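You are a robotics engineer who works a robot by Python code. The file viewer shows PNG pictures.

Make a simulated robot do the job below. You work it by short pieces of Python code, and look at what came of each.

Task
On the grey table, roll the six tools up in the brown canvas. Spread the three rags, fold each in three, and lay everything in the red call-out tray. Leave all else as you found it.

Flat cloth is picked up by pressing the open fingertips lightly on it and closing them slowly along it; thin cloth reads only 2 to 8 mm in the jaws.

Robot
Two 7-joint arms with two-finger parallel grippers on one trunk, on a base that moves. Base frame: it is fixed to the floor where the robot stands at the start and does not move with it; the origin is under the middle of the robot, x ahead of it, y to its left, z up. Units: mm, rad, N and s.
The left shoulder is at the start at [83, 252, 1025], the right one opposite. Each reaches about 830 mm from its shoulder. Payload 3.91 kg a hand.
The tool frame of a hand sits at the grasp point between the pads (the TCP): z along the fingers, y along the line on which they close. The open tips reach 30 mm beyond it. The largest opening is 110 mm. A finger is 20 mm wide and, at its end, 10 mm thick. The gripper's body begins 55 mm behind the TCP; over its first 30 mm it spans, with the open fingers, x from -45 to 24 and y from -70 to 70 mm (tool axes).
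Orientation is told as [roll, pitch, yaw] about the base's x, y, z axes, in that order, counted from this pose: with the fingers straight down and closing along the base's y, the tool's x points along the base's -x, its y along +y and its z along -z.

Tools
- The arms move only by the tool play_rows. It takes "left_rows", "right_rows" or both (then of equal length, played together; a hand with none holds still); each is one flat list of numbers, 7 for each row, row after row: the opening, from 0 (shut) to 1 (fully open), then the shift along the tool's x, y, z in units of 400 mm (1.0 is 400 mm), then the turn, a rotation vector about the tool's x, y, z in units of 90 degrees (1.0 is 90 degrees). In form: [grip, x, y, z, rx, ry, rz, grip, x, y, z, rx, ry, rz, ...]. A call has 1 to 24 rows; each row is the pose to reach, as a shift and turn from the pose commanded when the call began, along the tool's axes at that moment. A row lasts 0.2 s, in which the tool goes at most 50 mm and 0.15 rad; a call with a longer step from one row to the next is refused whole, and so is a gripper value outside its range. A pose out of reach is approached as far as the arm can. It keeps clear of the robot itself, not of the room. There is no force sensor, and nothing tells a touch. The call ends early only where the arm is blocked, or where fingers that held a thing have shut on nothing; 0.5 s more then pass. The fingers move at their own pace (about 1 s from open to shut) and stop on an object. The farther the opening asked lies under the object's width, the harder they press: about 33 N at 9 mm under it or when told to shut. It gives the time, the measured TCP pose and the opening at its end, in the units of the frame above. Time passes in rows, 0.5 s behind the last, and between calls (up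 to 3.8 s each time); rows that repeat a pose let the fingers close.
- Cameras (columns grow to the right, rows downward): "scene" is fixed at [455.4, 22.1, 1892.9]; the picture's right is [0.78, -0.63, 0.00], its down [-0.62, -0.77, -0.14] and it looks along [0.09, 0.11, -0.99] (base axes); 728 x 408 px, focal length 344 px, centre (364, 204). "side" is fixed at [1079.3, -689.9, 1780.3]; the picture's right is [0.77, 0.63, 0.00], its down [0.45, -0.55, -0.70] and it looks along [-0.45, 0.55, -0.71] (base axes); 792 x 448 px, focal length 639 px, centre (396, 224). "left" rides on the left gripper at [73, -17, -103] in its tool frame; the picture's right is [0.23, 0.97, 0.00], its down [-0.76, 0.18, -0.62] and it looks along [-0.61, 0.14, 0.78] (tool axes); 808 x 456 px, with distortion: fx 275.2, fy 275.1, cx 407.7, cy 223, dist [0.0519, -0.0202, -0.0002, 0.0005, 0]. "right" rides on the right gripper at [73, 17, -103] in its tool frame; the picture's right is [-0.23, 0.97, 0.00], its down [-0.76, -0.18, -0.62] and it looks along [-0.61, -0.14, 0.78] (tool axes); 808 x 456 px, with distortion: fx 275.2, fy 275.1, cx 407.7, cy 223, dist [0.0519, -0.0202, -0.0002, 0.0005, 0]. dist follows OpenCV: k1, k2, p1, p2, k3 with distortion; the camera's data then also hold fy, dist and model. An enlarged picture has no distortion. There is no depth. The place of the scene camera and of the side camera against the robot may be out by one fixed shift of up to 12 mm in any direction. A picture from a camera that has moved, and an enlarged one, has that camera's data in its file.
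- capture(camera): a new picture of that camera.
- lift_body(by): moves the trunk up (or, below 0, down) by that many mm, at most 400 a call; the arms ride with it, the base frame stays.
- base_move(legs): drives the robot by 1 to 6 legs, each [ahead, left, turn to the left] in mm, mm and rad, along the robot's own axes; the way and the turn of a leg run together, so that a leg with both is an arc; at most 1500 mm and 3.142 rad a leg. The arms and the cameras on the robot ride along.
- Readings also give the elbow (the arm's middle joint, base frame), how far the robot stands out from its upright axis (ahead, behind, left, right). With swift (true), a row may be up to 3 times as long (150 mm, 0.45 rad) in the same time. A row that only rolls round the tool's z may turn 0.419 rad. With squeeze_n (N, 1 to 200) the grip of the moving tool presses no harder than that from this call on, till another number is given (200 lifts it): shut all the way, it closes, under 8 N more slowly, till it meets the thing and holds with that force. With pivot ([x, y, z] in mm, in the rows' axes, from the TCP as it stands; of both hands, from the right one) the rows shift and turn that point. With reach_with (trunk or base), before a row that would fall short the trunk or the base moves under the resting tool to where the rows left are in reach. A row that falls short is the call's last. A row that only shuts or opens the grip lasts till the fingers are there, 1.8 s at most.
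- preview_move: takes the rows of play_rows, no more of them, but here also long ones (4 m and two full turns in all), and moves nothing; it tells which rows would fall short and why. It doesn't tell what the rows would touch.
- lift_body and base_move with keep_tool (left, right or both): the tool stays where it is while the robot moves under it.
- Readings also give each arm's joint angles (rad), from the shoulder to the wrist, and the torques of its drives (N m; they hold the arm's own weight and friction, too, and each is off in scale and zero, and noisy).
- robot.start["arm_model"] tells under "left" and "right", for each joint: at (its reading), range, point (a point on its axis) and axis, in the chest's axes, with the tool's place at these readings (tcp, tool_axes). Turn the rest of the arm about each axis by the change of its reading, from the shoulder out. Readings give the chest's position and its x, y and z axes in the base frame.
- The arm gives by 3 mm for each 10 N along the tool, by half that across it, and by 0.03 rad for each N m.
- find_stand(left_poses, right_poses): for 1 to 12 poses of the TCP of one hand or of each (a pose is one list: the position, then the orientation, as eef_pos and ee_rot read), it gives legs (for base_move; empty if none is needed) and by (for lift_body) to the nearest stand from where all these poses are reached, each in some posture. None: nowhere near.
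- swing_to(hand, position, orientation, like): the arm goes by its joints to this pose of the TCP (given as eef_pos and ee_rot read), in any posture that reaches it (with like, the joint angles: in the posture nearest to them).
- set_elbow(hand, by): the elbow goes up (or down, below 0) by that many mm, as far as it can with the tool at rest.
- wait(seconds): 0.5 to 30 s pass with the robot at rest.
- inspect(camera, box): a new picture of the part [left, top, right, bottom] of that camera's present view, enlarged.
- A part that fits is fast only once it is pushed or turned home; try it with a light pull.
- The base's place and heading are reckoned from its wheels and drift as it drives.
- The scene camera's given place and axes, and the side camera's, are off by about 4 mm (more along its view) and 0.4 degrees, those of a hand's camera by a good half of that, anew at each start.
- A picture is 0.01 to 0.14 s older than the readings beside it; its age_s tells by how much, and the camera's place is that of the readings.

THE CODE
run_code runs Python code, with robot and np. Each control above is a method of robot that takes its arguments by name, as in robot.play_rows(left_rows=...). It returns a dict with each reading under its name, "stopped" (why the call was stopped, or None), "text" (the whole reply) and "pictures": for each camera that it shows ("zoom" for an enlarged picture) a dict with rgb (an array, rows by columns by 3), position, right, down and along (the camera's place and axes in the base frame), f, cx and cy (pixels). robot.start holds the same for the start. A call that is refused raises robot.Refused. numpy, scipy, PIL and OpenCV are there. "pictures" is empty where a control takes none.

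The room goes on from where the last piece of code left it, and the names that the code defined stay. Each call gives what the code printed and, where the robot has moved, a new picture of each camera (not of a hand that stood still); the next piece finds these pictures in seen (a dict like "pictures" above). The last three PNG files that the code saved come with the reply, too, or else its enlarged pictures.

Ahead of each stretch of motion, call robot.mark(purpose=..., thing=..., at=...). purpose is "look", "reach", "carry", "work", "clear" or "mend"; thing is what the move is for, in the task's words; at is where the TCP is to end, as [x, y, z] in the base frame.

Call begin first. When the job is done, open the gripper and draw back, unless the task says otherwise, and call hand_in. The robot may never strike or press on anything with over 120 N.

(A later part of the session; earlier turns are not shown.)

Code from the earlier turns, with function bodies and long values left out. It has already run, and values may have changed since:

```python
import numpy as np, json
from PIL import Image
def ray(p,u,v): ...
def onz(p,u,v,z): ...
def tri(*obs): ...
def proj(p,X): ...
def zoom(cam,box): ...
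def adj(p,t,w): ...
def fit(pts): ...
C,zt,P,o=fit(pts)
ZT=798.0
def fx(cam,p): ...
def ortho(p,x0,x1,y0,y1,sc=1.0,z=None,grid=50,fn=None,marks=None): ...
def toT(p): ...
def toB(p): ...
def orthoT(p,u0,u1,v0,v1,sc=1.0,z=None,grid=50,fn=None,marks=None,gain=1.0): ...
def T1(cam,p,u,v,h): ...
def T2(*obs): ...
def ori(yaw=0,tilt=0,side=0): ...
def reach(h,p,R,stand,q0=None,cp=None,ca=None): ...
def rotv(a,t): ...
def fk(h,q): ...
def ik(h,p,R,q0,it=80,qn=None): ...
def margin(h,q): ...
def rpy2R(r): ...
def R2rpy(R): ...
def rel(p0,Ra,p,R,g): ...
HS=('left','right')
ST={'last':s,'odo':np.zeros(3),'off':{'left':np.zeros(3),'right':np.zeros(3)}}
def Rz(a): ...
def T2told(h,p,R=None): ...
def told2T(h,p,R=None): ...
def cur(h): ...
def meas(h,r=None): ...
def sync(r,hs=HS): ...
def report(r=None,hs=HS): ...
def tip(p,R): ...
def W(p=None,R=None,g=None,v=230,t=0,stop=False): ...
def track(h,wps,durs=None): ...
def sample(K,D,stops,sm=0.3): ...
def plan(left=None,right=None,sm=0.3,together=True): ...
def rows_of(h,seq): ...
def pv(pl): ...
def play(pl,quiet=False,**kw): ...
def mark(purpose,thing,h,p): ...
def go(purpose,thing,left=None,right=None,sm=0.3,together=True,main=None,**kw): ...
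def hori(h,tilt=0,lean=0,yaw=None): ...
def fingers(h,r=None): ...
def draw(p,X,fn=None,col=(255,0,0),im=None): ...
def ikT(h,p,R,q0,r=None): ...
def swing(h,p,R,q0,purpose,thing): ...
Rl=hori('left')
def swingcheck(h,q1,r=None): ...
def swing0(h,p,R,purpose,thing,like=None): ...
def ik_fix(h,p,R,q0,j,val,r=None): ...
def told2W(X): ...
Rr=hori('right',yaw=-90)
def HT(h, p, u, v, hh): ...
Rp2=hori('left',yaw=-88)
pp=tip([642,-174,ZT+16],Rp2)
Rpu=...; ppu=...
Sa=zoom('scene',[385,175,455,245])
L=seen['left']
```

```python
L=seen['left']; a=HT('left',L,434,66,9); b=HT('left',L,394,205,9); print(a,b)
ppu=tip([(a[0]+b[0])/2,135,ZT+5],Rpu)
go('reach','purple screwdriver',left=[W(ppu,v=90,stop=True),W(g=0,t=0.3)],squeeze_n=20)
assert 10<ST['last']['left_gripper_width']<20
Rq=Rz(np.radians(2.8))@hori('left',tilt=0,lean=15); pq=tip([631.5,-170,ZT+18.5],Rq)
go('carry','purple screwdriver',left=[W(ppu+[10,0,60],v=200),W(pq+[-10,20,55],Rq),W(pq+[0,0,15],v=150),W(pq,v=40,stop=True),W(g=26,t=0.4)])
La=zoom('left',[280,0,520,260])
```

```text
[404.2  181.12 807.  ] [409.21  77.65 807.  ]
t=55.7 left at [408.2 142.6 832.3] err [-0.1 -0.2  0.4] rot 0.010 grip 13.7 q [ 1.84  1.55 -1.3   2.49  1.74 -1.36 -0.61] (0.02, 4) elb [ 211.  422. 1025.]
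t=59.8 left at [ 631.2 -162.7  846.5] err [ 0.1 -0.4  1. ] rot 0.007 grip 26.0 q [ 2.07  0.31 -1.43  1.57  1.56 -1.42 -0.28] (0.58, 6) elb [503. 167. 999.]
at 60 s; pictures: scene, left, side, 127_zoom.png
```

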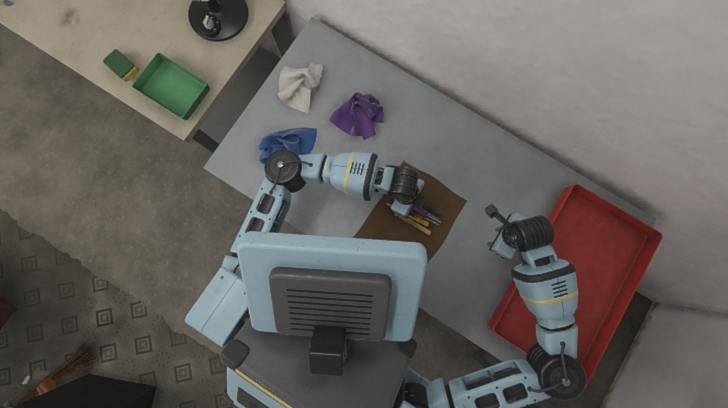

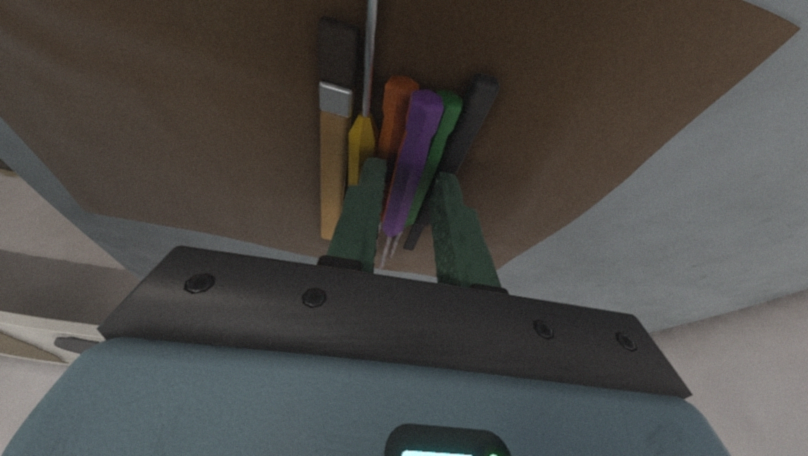

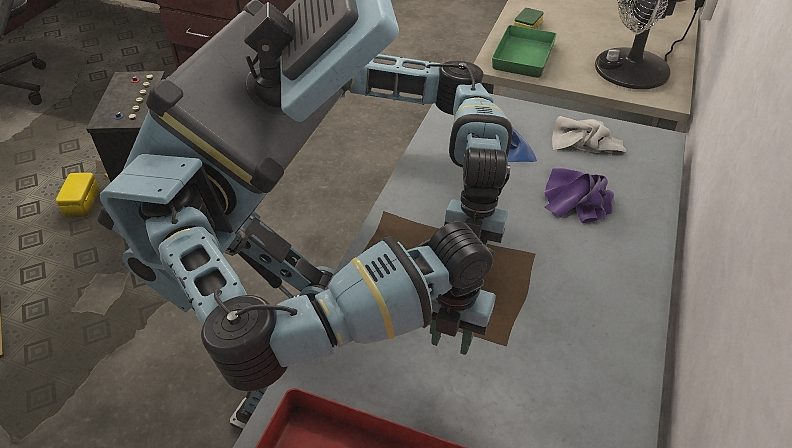

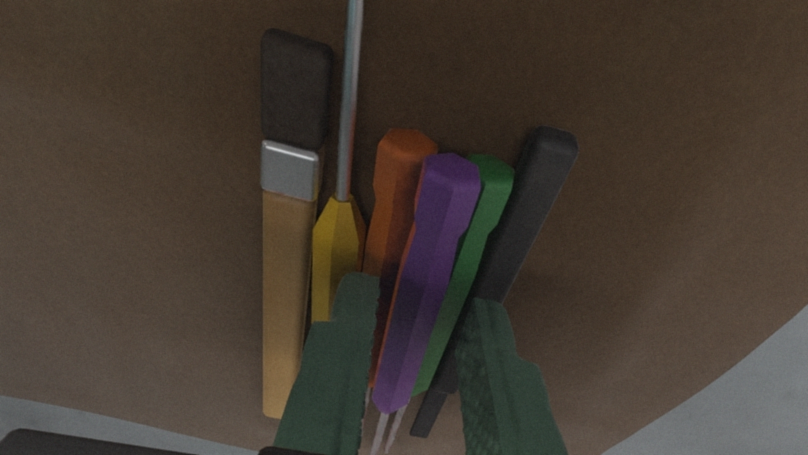

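```python
eL,eR=751.0,745.5
hl=tip([eL-25,-100,ZT+22],Rl); hr=tip([eR-25,-277,ZT+22],Rr)
r=go('reach','brown canvas',left=[W(pq+[0,8,40],v=150),W(hl+[-10,0,40],Rl,32),W(hl,v=120)],right=[W([700,-340,910]),W(hr+[-5,-10,35],Rr,32),W(hr,v=120)])
Sa=zoom('side',[470,225,550,305]); Sb=zoom('side',[450,285,530,365])
draw(fx('side',Sa),fingers('left')-toB(ST['off']['left']),'a.png'); draw(fx('side',Sb),fingers('right')-toB(ST['off']['right']),'b.png');
```

```text
t=61.9 left at [726.4 -99.9 851.1] err [0.4 0.1 1.1] rot 0.007 grip 32.1 q [ 2.16  0.18 -1.52  1.08  1.55 -1.61 -0.68] (0.4, 6) elb [ 511.  121. 1028.]
t=61.9 right at [ 720.1 -276.6  849.7] err [-0.4  0.4 -0.3] rot 0.006 grip 31.9 q [ 2.22  0.35 -1.6   1.26 -1.52  1.57 -0.65] (0.44, 6) elb [ 511. -504. 1039.]
at 62 s; pictures: scene, right, left, side, a.png, b.png
```

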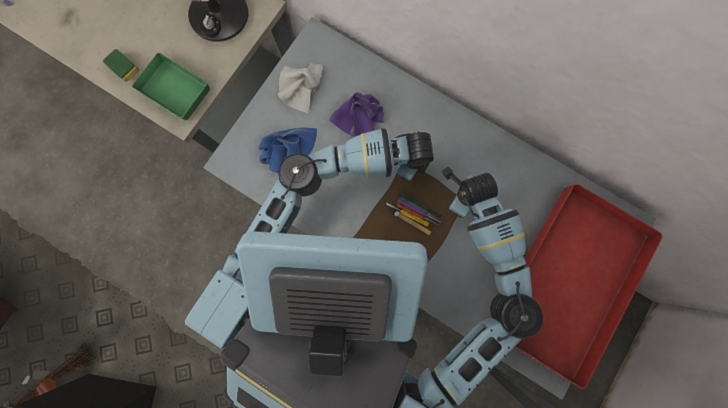

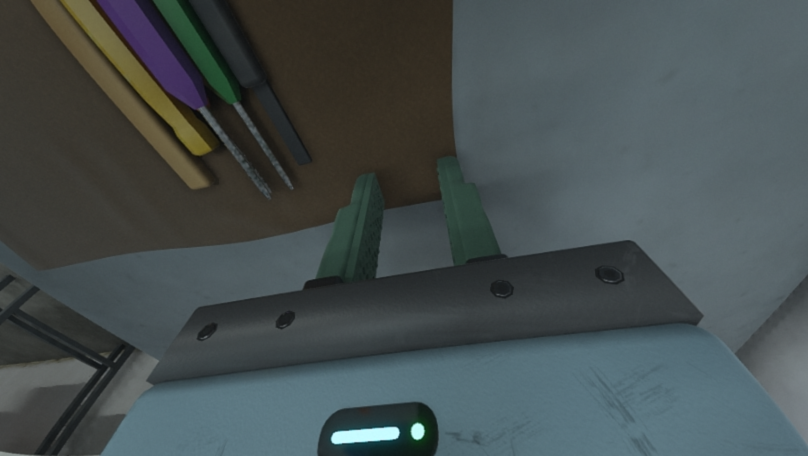

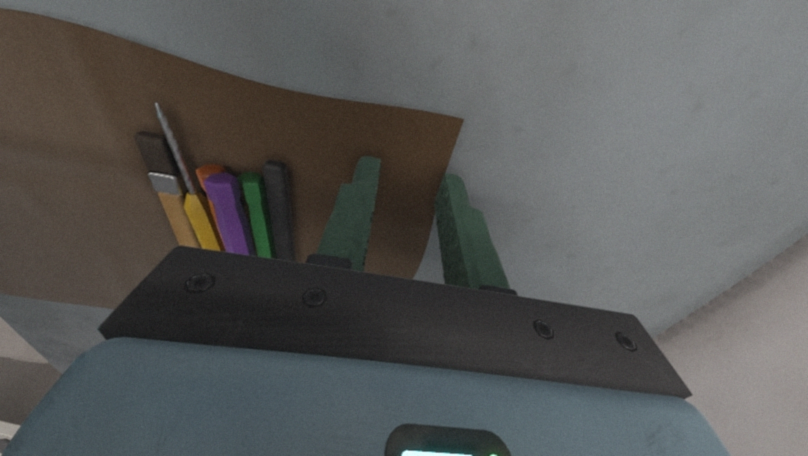

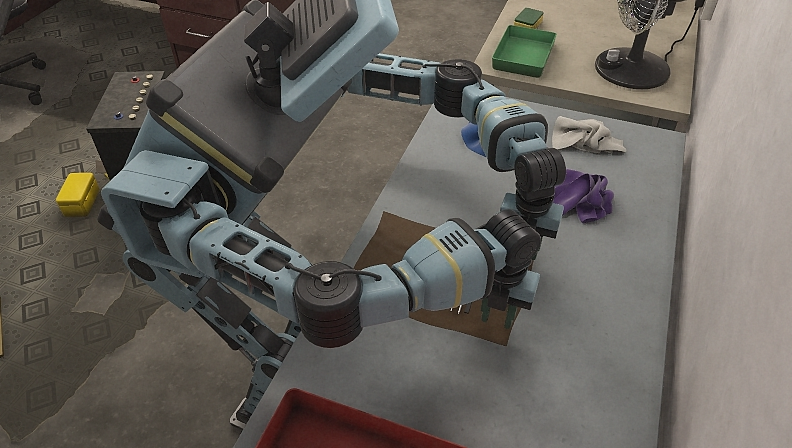

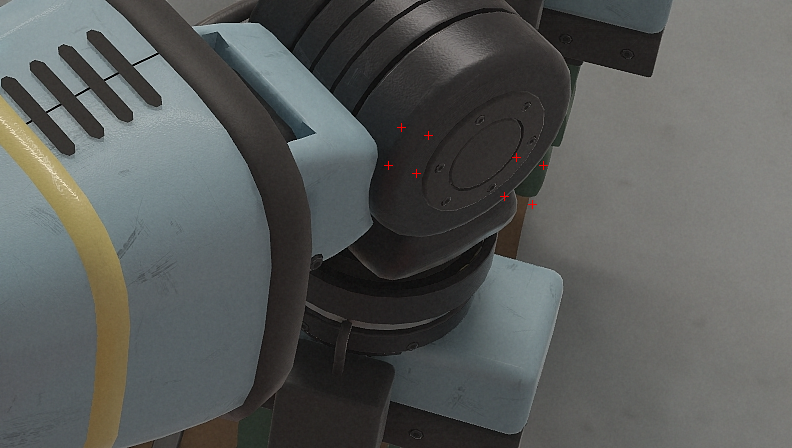

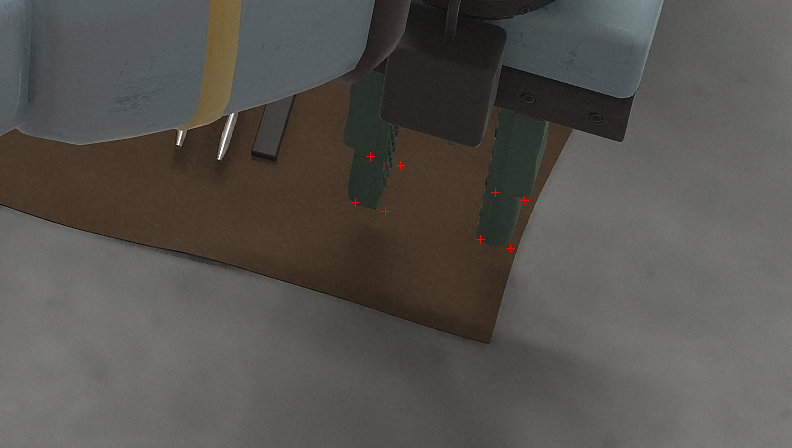

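```python
L=seen['left'];Rp=seen['right']
print(HT('left',L,463,119,1.5),HT('left',L,440,190,1.5),HT('right',Rp,453,100,1.5),HT('right',Rp,455,150,1.5),HT('right',Rp,410,205,1.5))
def tq(r=None): 
    r=r or ST['last']; return {h:np.array(r[h+'_joint torques']) for h in HS}
t0=tq()
r=go('reach','brown canvas',left=[W(tip([eL-25,-100,ZT-1.5],Rl),v=50)],right=[W(tip([eR-24,-277,ZT-1.0],Rr),v=50)])
t1=tq(); print({h:t1[h]-t0[h] for h in HS})
```

```text
[750.63 -69.37 799.5 ] [ 752.08 -115.61  799.5 ] [ 751.27 -248.61  799.5 ] [ 749.11 -276.13  799.5 ] [ 714.83 -308.31  799.5 ]
t=63.0 left at [726.  -99.9 828.7] err [-0.   0.1  2.2] rot 0.008 grip 32.1 q [ 2.13  0.18 -1.53  1.08  1.52 -1.58 -0.68] (0.43, 6) elb [ 511.  122. 1016.]
t=63.0 right at [ 720.9 -276.9  827.4] err [-0.6  0.1  0.4] rot 0.007 grip 31.9 q [ 2.18  0.35 -1.61  1.26 -1.54  1.53 -0.65] (0.47, 6) elb [ 513. -504. 1027.]
{'left': array([-0.76, -1.24, -0.53,  0.01,  0.05, -0.03, -0.04]), 'right': array([-0.57,  0.24, -0.62,  0.29,  0.06, -0.04,  0.04])}
at 63 s; pictures: scene, right, left, side
```

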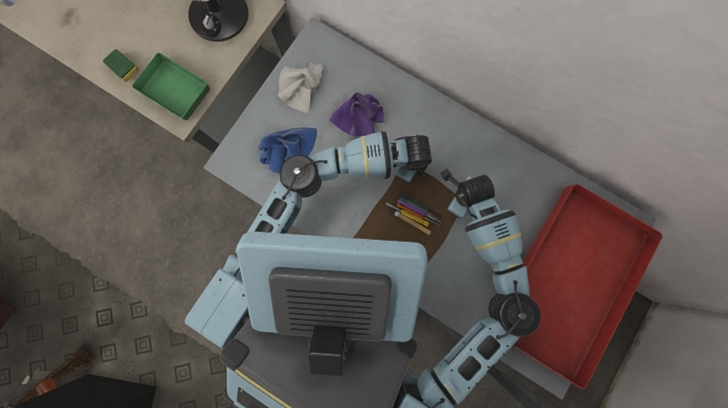

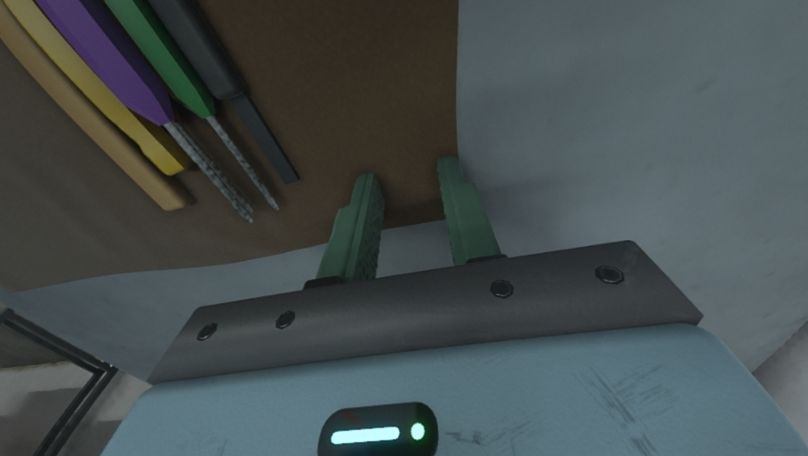

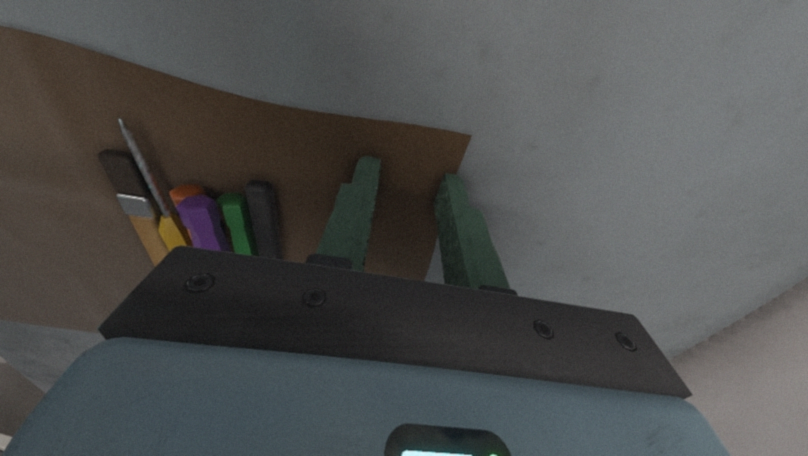

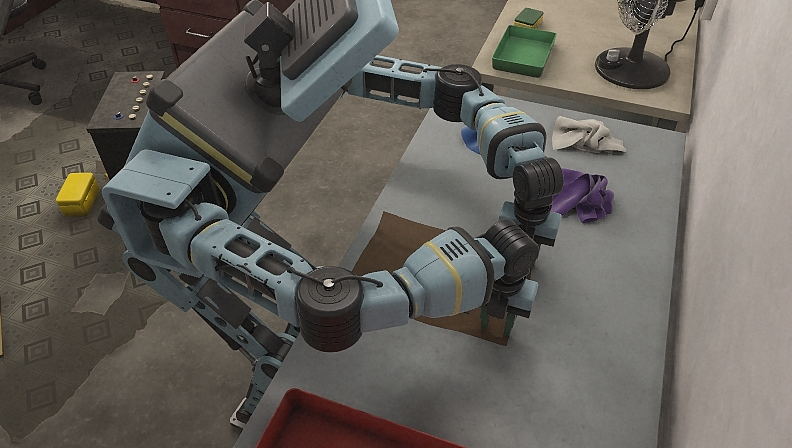

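```python
def pinch_wps(h,keep,press=1.5,T=1.3):
    # close slowly; keep: unit vector (table frame) toward the finger that is to stay put (0 for both moving)
    p,R,g=cur(h); k=np.array(keep,float)
    return [W(p+[0,0,-press],t=0.2),W(p+[0,0,-press]+k*(g-4)/2,g=0,t=T,stop=True)]
r=go('reach','brown canvas',left=pinch_wps('left',[-1,0,0]),right=pinch_wps('right',[-1,0,0]),squeeze_n=30)
La=zoom('left',[280,80,540,280]); Sb=zoom('side',[450,285,530,365])
```

```text
t=65.2 left at [ 712.3 -100.8  828.6] err [ 0.3 -0.8  3.6] rot 0.009 grip 2.3 q [ 2.12  0.21 -1.52  1.17  1.52 -1.58 -0.62] (0.43, 6) elb [ 510.  133. 1014.]
t=65.2 right at [ 707.  -277.1  827.7] err [-0.5 -0.1  2.2] rot 0.005 grip 8.0 q [ 2.18  0.38 -1.61  1.34 -1.55  1.53 -0.6 ] (0.48, 6) elb [ 509. -514. 1027.]
at 65 s; pictures: scene, right, left, side, 139_zoom.png, 140_zoom.png
```

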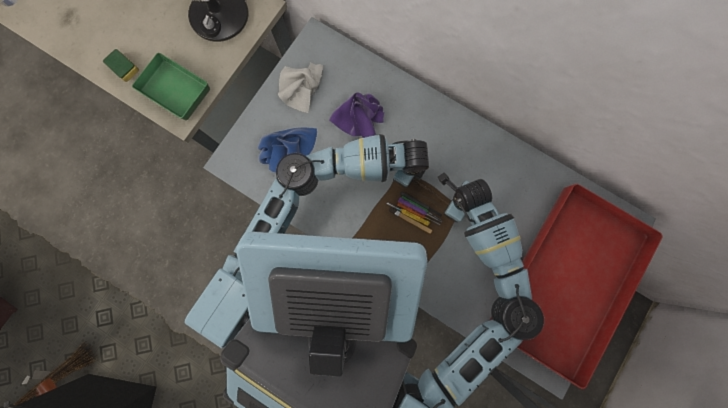

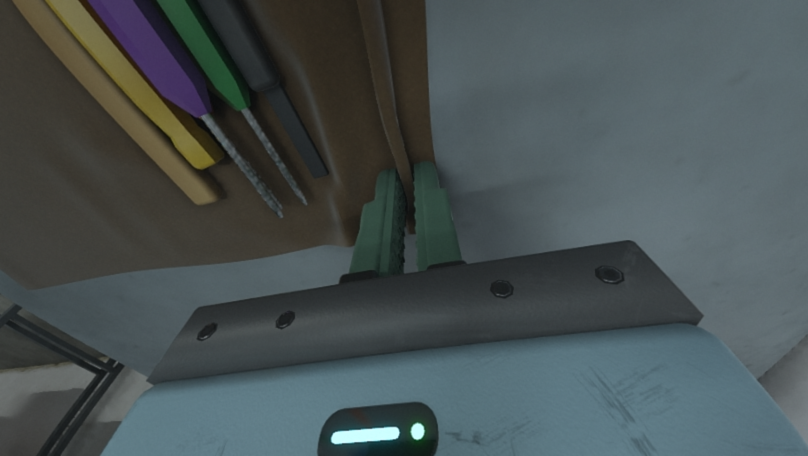

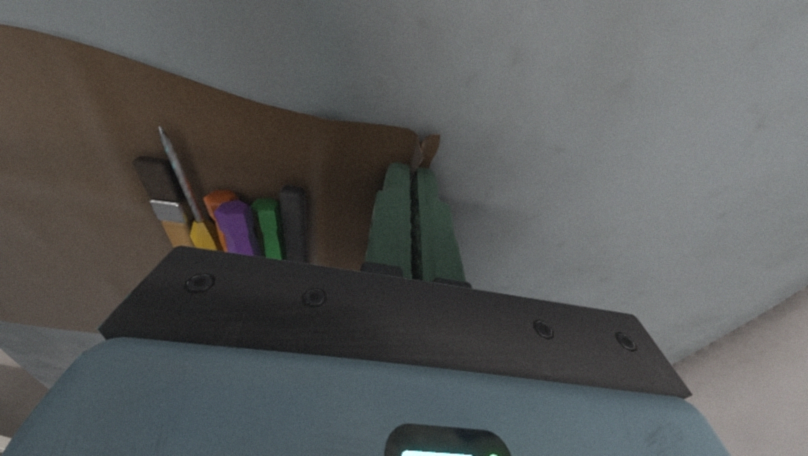

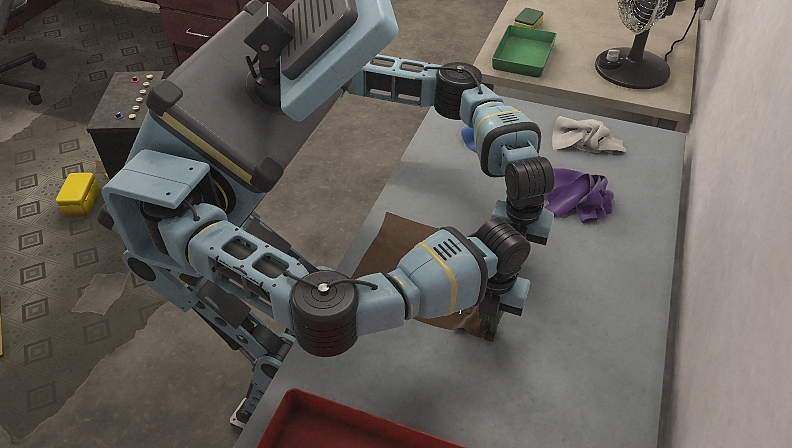

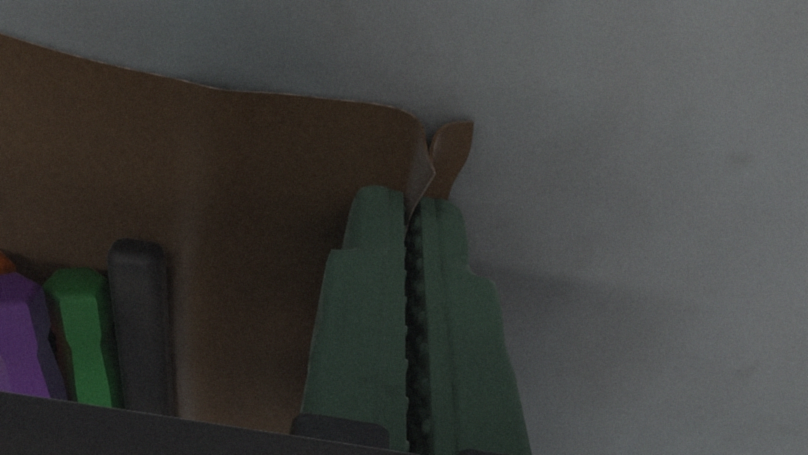

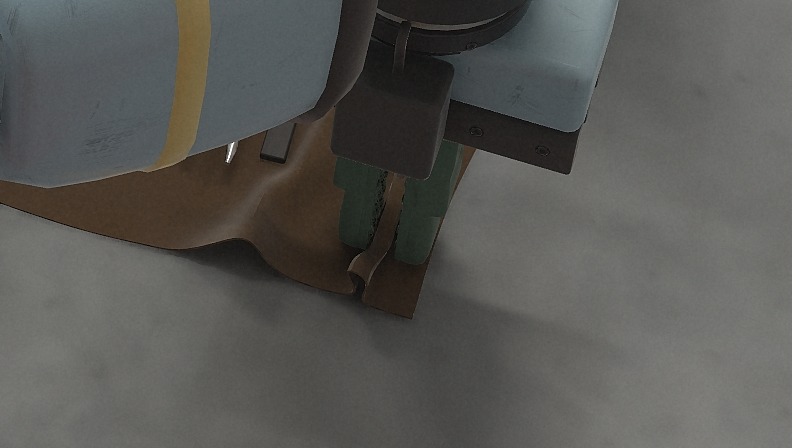

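```python
def arc(h,v,du,path,vel=80):
    return [W(tip([u+du,v,ZT+z],hori(h,tl,yaw=-90)),hori(h,tl,yaw=-90),v=vel) for u,z,tl in path]
path=[(708,12,-2),(697,32,-10),(668,48,-24),(635,47,-36),(606,38,-45)]
r=go('work','brown canvas',left=arc('left',-100,0,path),right=arc('right',-277,-4,path))
Sb=zoom('side',[400,230,520,350]); Sc=zoom('scene',[370,160,470,260])
```

```text
t=68.0 left at [ 584.6 -100.5  858.4] err [-0.2 -0.5  1.2] rot 0.007 grip 2.3 q [ 2.21  0.42 -1.73  2.24  0.75 -1.64  0.27] (0.27, 4) elb [ 493.  203. 1035.]
t=68.0 right at [ 580.4 -278.   857.3] err [-0.4 -1.   0.1] rot 0.006 grip 7.8 q [ 2.28  0.59 -1.8   2.37 -2.38  1.58  0.28] (0.14, 4) elb [ 482. -579. 1051.]
at 68 s; pictures: scene, right, left, side, 144_zoom.png, 145_zoom.png
```

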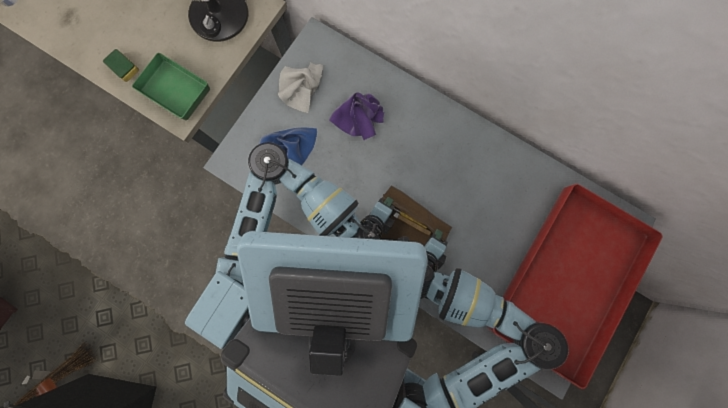

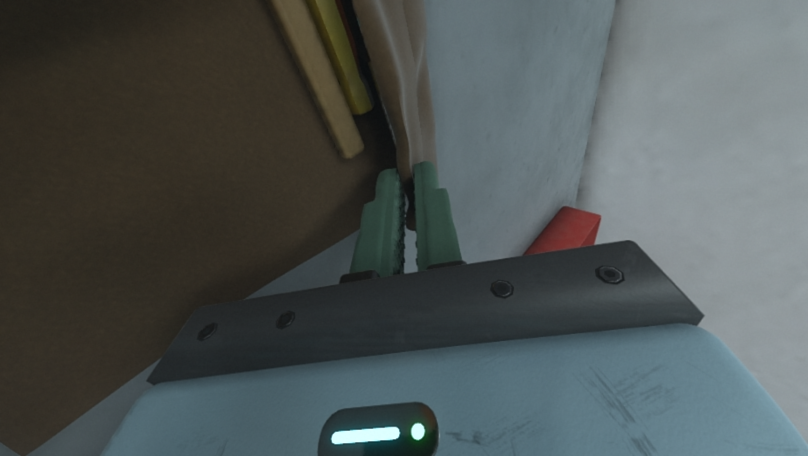

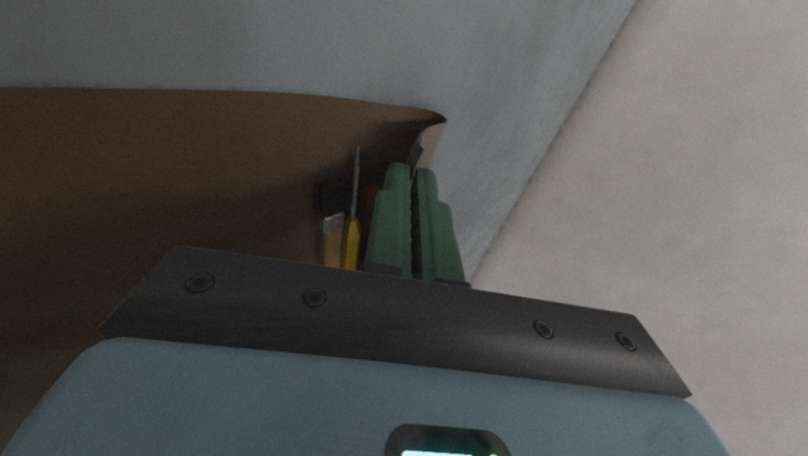

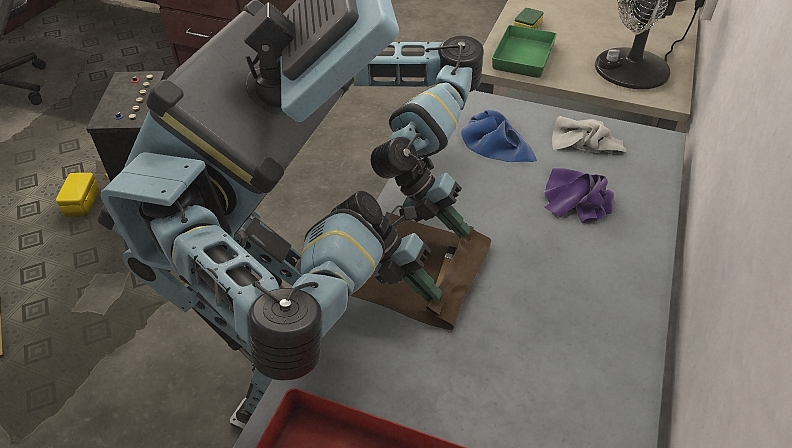

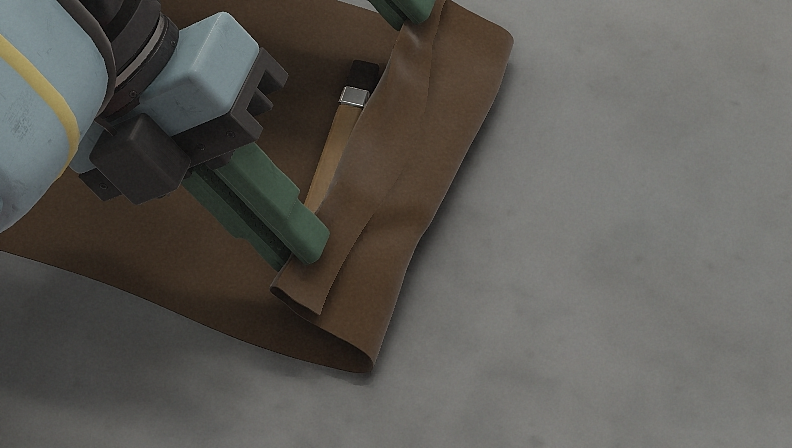

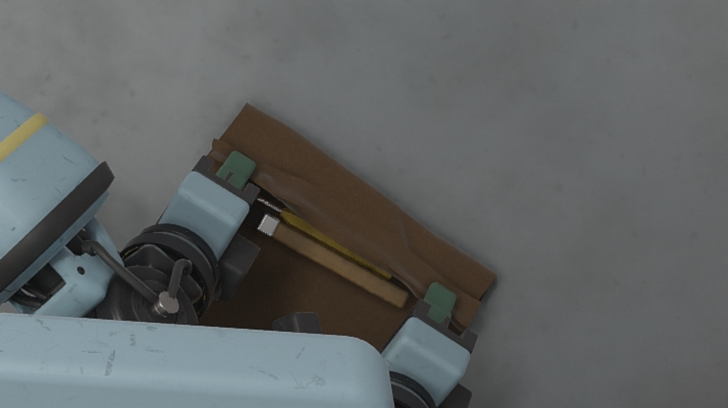

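```python
orthoT(fx('scene',Sc),520,720,-340,-40,3,z=ZT+15,grid=20,fn='a.png',gain=1.5)
Sd=zoom('side',[415,280,480,340])
print(T1('side',Sb,353,96,11), T2(('side',Sb,353,96),('scene',Sc,267,225)))
print('fold corners',T2(('side',Sb,372,362),('scene',Sc,496,276)),T2(('side',Sb,513,37),('scene',Sc,247,103)))
```

```text
[ 585.23 -144.41  809.  ] (array([ 584.95, -142.15,  806.58]), [0.3, 0.3])
fold corners (array([ 645.86, -311.11,  810.16]), [0.7, 0.7]) (array([656.82, -78.69, 817.03]), [0.2, 0.2])
at 68 s; pictures: a.png
```

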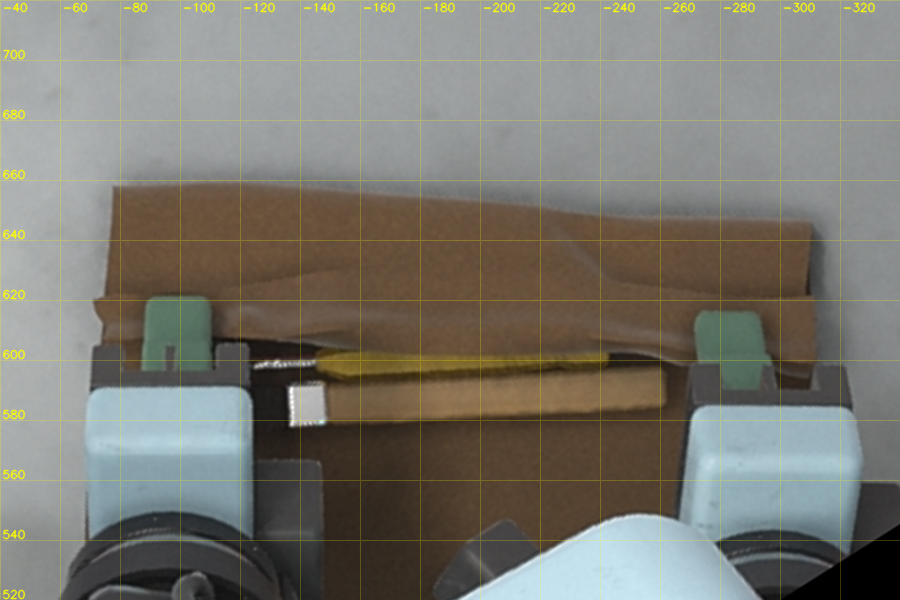

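```python
def tp(h,u,v,z,tl,lean=0):
    R=hori(h,tl,lean,yaw=-90); return tip([u,v,ZT+z],R),R
for tl in (-52,-48,-45,-40):
    pl=plan(left=[W(*tp('left',574,-100,27,tl),v=50)],right=[W(*tp('right',579,-277,27,tl),v=50)]); t=pv(pl); print(tl,t[:140])
    if 'short' not in t: break
r=go('work','brown canvas',left=[W(*tp('left',574,-100,27,tl),v=50)],right=[W(*tp('right',579,-277,27,tl),v=50)])
Sb=zoom('side',[390,225,510,345]); Sc=zoom('scene',[370,160,470,260])
orthoT(fx('scene',Sc),500,700,-340,-40,3,z=ZT+15,grid=20,fn='a.png',gain=1.5); Image.fromarray(Sb['rgb']).save('b.png')
```

```text
-52 every row is in reach
t=69.6 left at [ 550.9 -100.6  844.7] err [ 0.5 -0.6  1.2] rot 0.010 grip 2.3 q [ 2.16  0.38 -1.81  2.36  0.56 -1.78  0.4 ] (0.15, 4) elb [ 498.  189. 1018.]
t=69.6 right at [ 554.4 -277.2  843.4] err [-1.  -0.2 -0.1] rot 0.004 grip 7.8 q [ 2.23  0.54 -1.89  2.47 -2.59  1.73  0.41] (0.04, 4) elb [ 490. -565. 1033.]
at 70 s; pictures: scene, right, left, side, a.png, b.png
```

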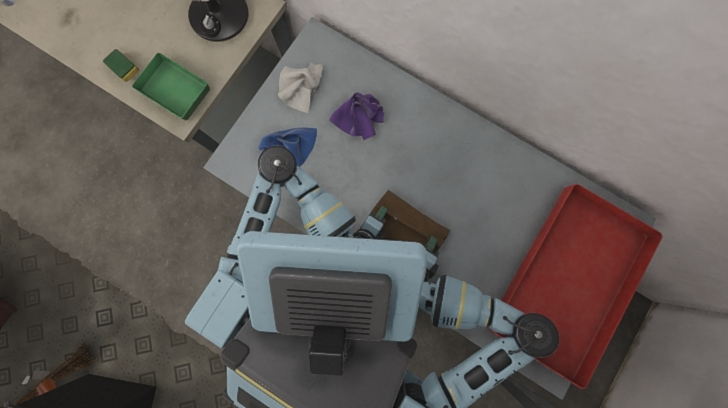

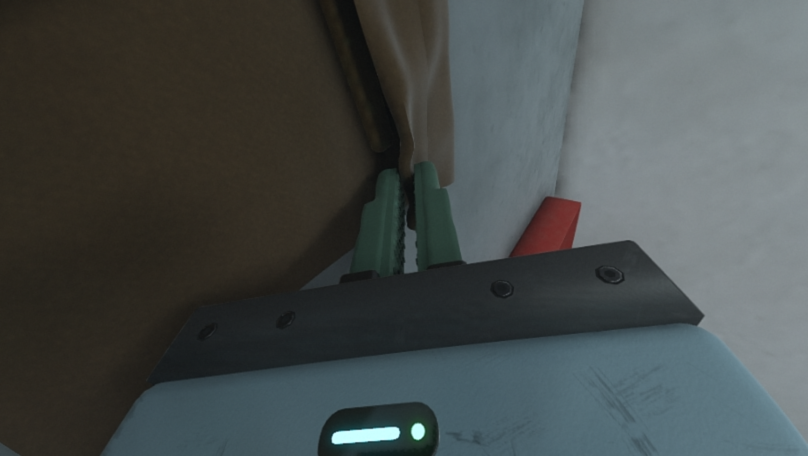

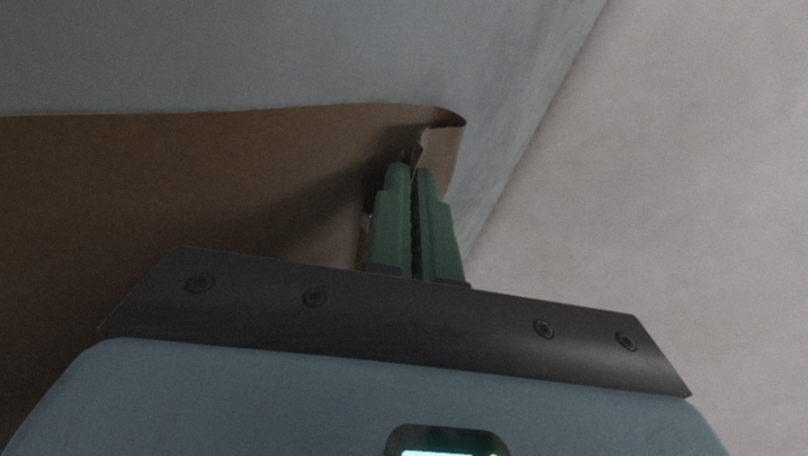

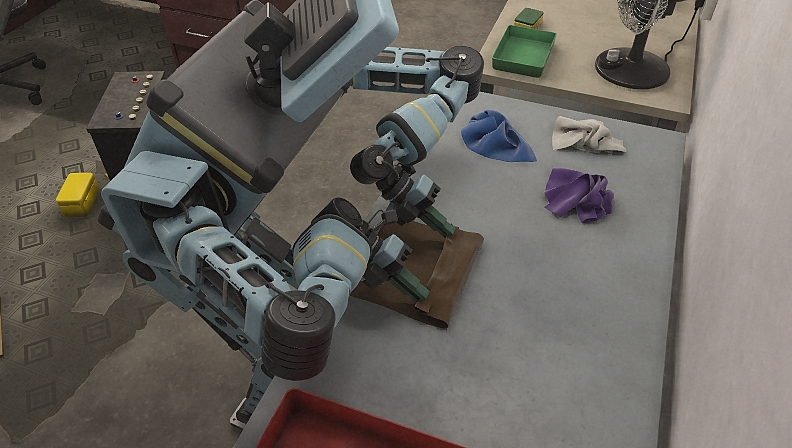

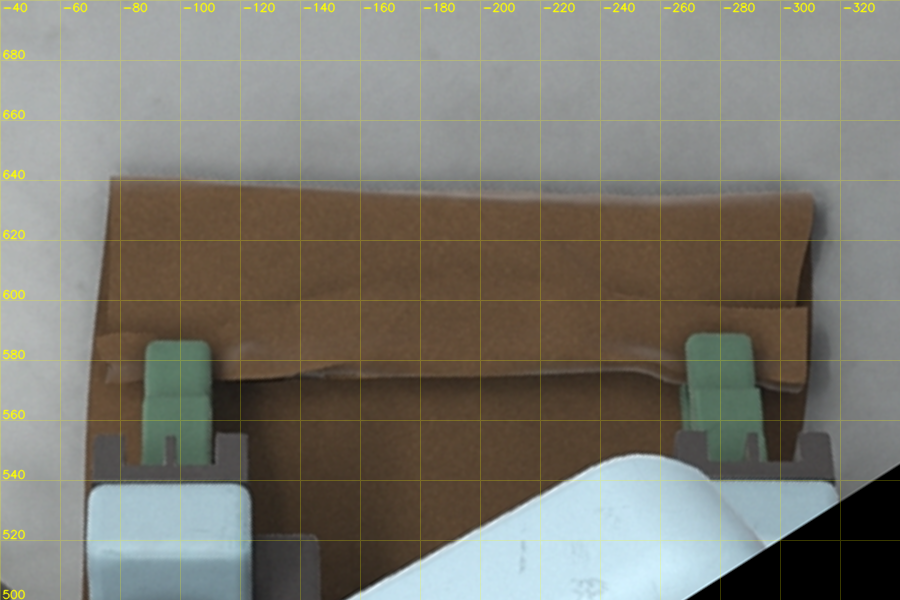

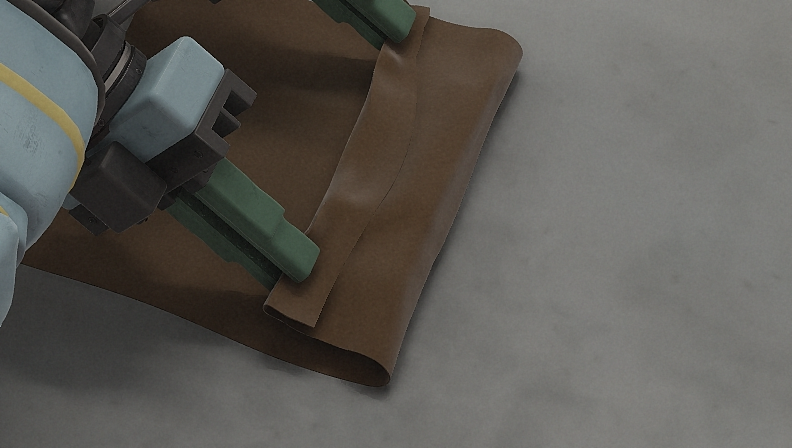

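```python
Rp=seen['right']; print('brush near edge',HT('right',Rp,322,20,6),HT('right',Rp,372,148,6))
def open_keep(h,g2,side):
    # TCP after opening to g2 with one finger staying put; side: table-frame direction toward that finger
    p,R,_=cur(h); g=ST['last'][h+'_gripper_width']; y=R[:,1]*np.sign(R[:,1]@np.array(side,float))
    return p-y*(g2-g)/2
wl=[];wr=[]
for h,w in(('left',wl),('right',wr)):
    p=open_keep(h,36,[0,0,-1]); R=cur(h)[1]; t=p+30*R[:,2]
    w+= [W(p,g=36,t=0.7,stop=True), W(*tp(h,t[0]-22,t[1],t[2]-ZT+8,-38),v=80)]
    w+= [W(*tp(h,t[0]-25,t[1]+(15 if h=='left' else -40),t[2]-ZT+55,-15))]
r=go('clear','brown canvas',left=wl,right=wr)
Sb=zoom('side',[390,225,510,345]); Sc=zoom('scene',[370,160,470,260])
orthoT(fx('scene',Sc),500,700,-340,-40,3,z=ZT+15,grid=20,fn='a.png',gain=1.5); Image.fromarray(Sb['rgb']).save('b.png')
```

```text
brush near edge [ 574.41 -203.79  804.  ] [ 578.29 -262.07  804.  ]
t=72.5 left at [551.4 -85.5 923.5] err [-0.2 -0.5  1.2] rot 0.010 grip 35.5 q [ 2.27  0.48 -1.42  2.08  1.49 -1.7   0.  ] (0.31, 6) elb [ 484.  221. 1063.]
t=72.5 right at [ 554.5 -317.2  920.3] err [-0.4 -0.2  0.2] rot 0.005 grip 35.9 q [ 2.41  0.74 -1.56  2.21 -1.59  1.58 -0.1 ] (0.31, 4) elb [ 448. -620. 1086.]
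at 73 s; pictures: scene, right, left, side, a.png, b.png
```

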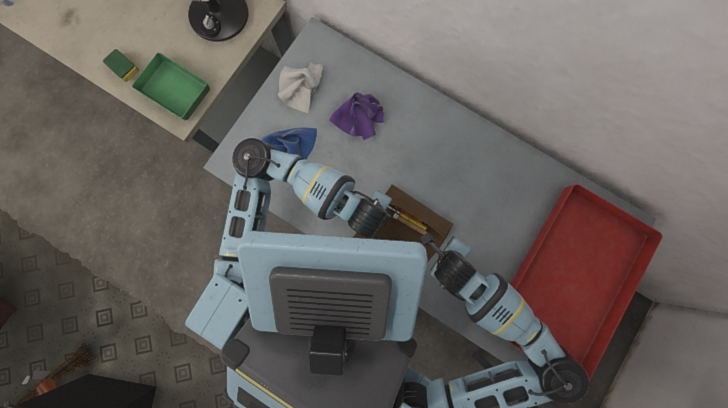

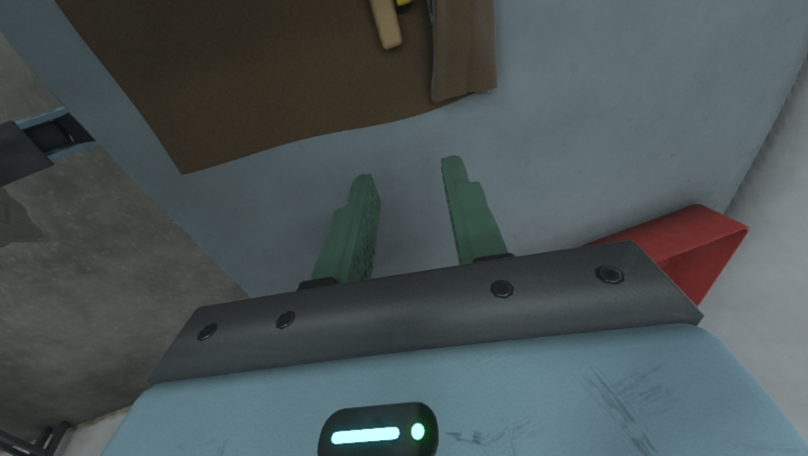

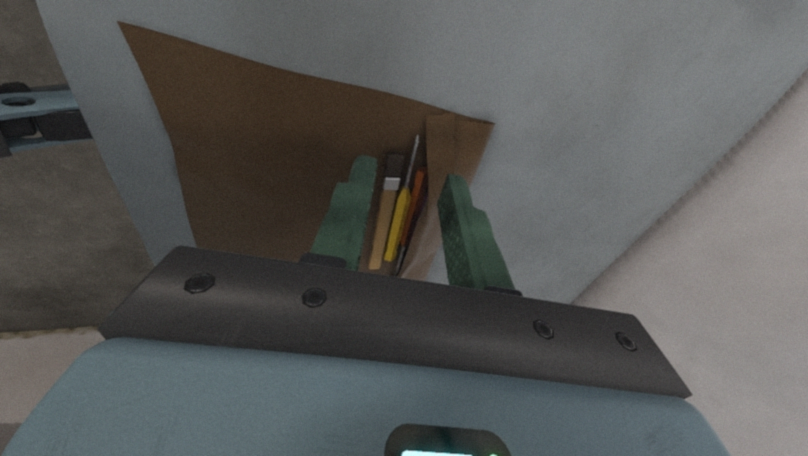

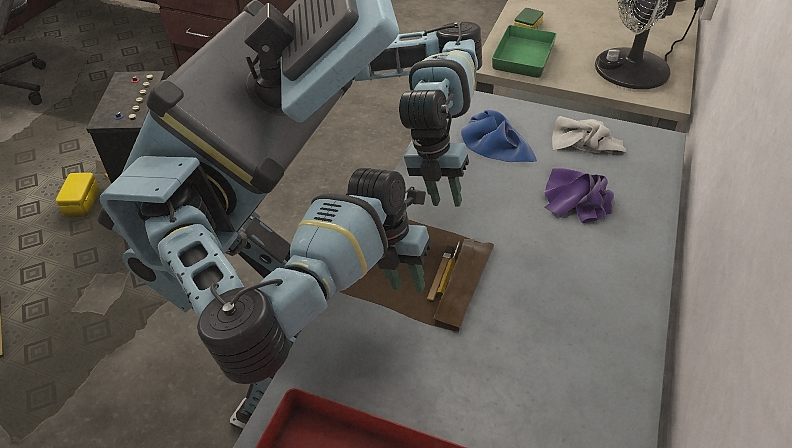

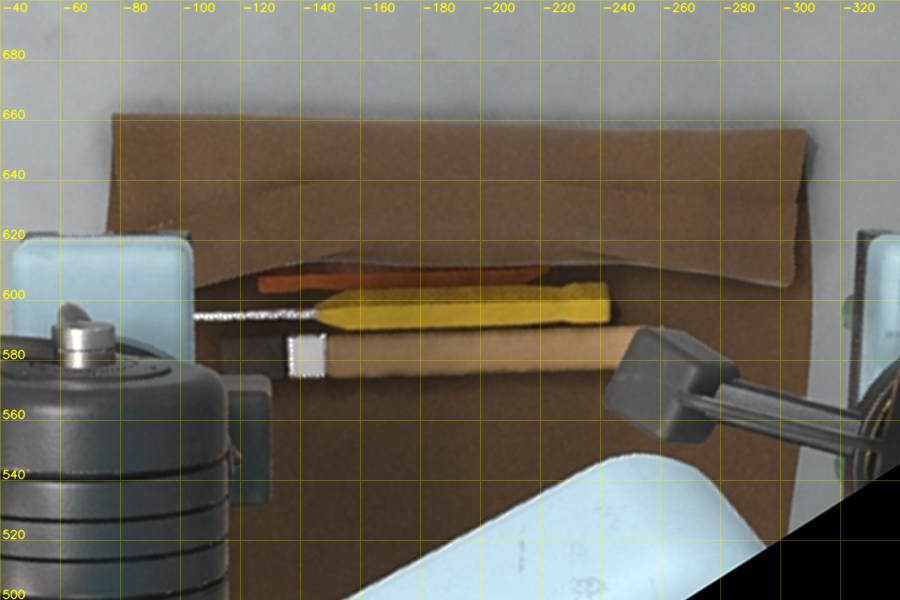

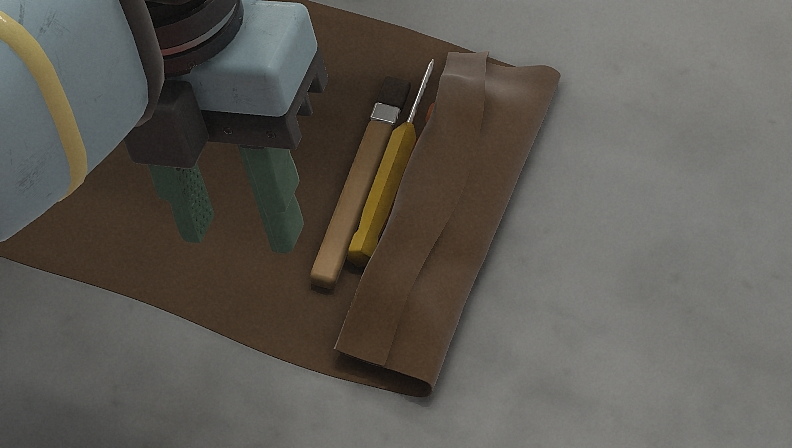

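```python
La=zoom('left',[350,100,520,290]); Sd=zoom('side',[420,270,490,340]); Se=zoom('side',[435,225,505,290])
```

```text
at 73 s; pictures: 159_zoom.png, 160_zoom.png, 161_zoom.png
```

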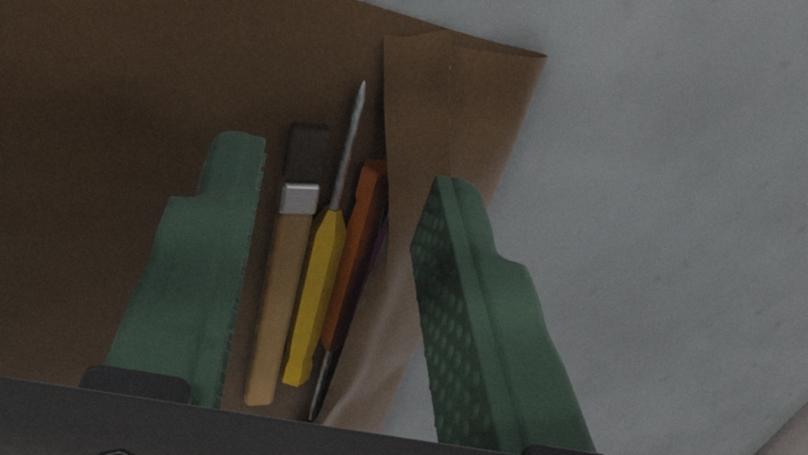

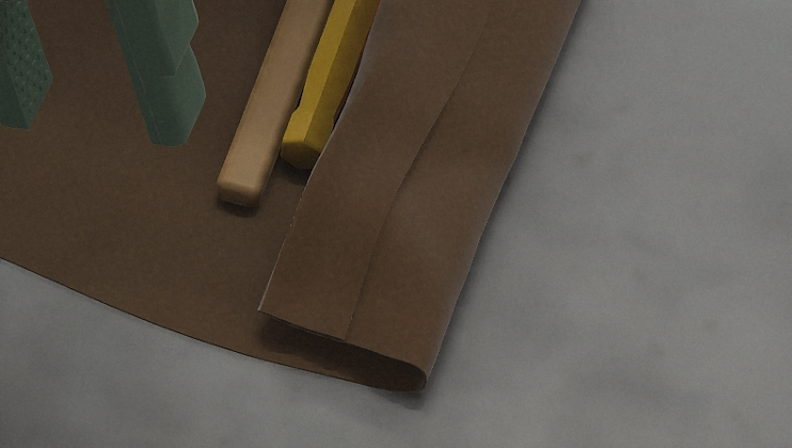

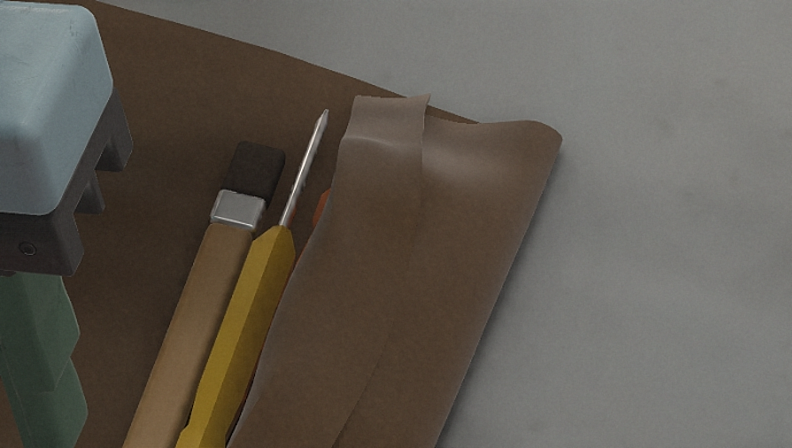

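```python
def hc(h,p):   # hand picture corrected into the world frame
    o=ST['odo']; M=Rz(o[2]).T; q=dict(p); q['position']=M@(np.array(p['position'])-[o[0],o[1],0])-toB(ST['off'][h])
    for k in('right','down','along'): q[k]=M@np.array(p[k])
    return q
def fx(cam,p): return hc(cam,p) if cam in HS else adj(p,*C[cam])
print('L crease',T2(('side',Se,354,96),('left',La,384,37)),'L hem edge',T2(('side',Se,430,95),('left',La,455,33)),'L fold',T2(('side',Se,561,135),('left',La,546,56)))
Rp=seen['right']; Ra=zoom('right',[360,0,540,140])
print('R crease',T2(('side',Sd,259,310),('right',Rp,432,101)),'R hem',T2(('side',Sd,349,339),('right',Rp,469,95)))
print('yellow tip',T2(('side',Se,327,111),('left',La,363,81)))
L=seen['left']; print('near corners',T1('left',L,118,22,1.5),T1('right',Rp,182,174,1.5))
orthoT(fx('side',Sb),540,700,-340,-40,3,z=ZT+15,grid=20,fn='a.png',gain=1.5); Image.fromarray(Ra['rgb']).save('b.png')
```

```text
L crease (array([599.55, -81.02, 801.21]), [0.4, 0.4]) L hem edge (array([622.5 , -75.2 , 804.66]), [0.5, 0.5]) L fold (array([663.1 , -77.8 , 803.97]), [0.6, 0.6])
R crease (array([ 606.41, -306.19,  811.55]), [0.1, 0.1]) R hem (array([ 634.52, -309.52,  815.16]), [0.1, 0.1])
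yellow tip (array([594.4 , -95.1 , 806.54]), [0.8, 0.8])
near corners [411.75 -59.31 799.5 ] [ 415.02 -305.55  799.5 ]
at 73 s; pictures: a.png, b.png
```

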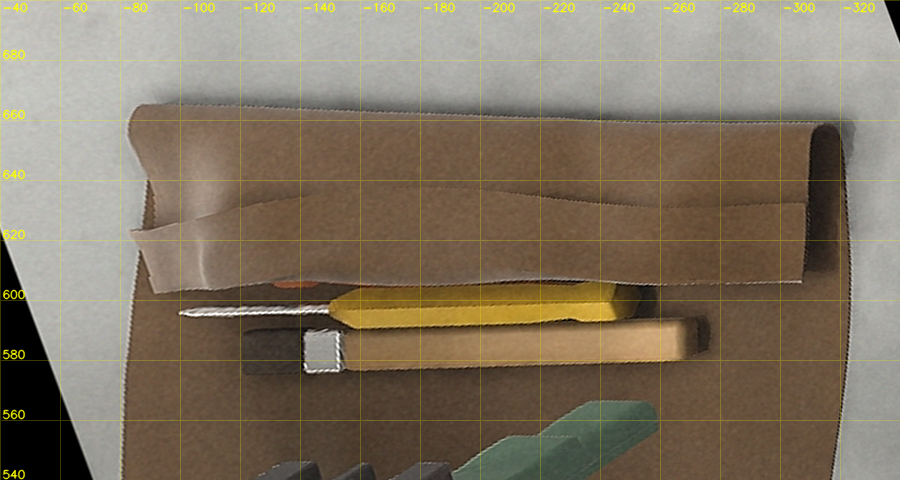

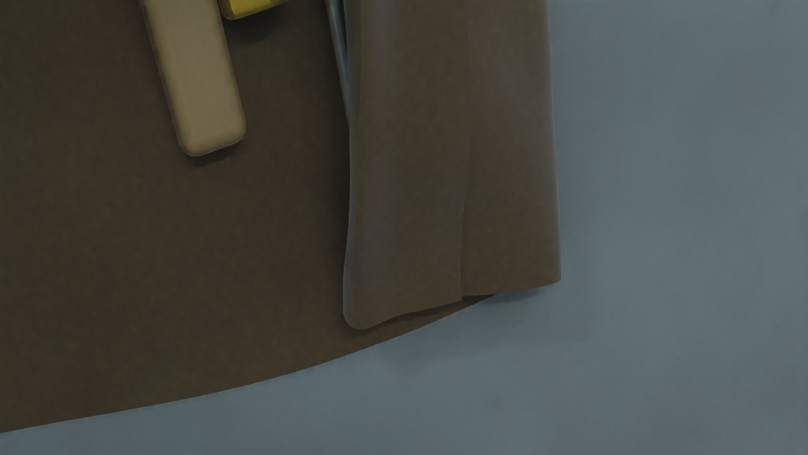

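```python
def corner_pose(h,u,v,z,tl,g):
    # pose whose lower (near) fingertip corner is at (u,v,z)
    R=hori(h,tl,yaw=-90); y=R[:,1]*np.sign(R[:,1][0])
    return np.array([u,v,ZT+z])+y*(g/2+8.5)-29*R[:,2],R
wl=[W(*corner_pose('left',617,-82,35,-25,36),g=36),W(*corner_pose('left',617,-82,-0.5,-25,36),v=50,stop=True),W(*corner_pose('left',567,-82,-0.5,-25,36),v=35)]
wr=[W(*corner_pose('right',627,-295,40,-25,36),g=36),W(*corner_pose('right',627,-295,0,-25,36),v=50,stop=True),W(*corner_pose('right',571,-295,0,-25,36),v=35)]
r=go('mend','brown canvas',left=wl,right=wr)
Sb=zoom('side',[390,225,510,345]); Sc=zoom('scene',[370,160,470,260])
orthoT(fx('scene',Sc),500,700,-340,-40,3,z=ZT+15,grid=20,fn='a.png',gain=1.5); Image.fromarray(Sb['rgb']).save('b.png')
```

```text
t=76.5 left at [579.1 -82.4 839. ] err [ 0.4 -0.4  4. ] rot 0.013 grip 35.0 q [ 2.12  0.5  -1.58  2.13  1.08 -1.58  0.05] (0.38, 4) elb [ 483.  228. 1013.]
t=76.5 right at [ 583.  -294.9  838.9] err [0.2 0.1 3.4] rot 0.010 grip 35.1 q [ 2.24  0.67 -1.69  2.22 -2.01  1.47  0.03] (0.29, 4) elb [ 469. -601. 1040.]
at 76 s; pictures: scene, right, left, side, a.png, b.png
```

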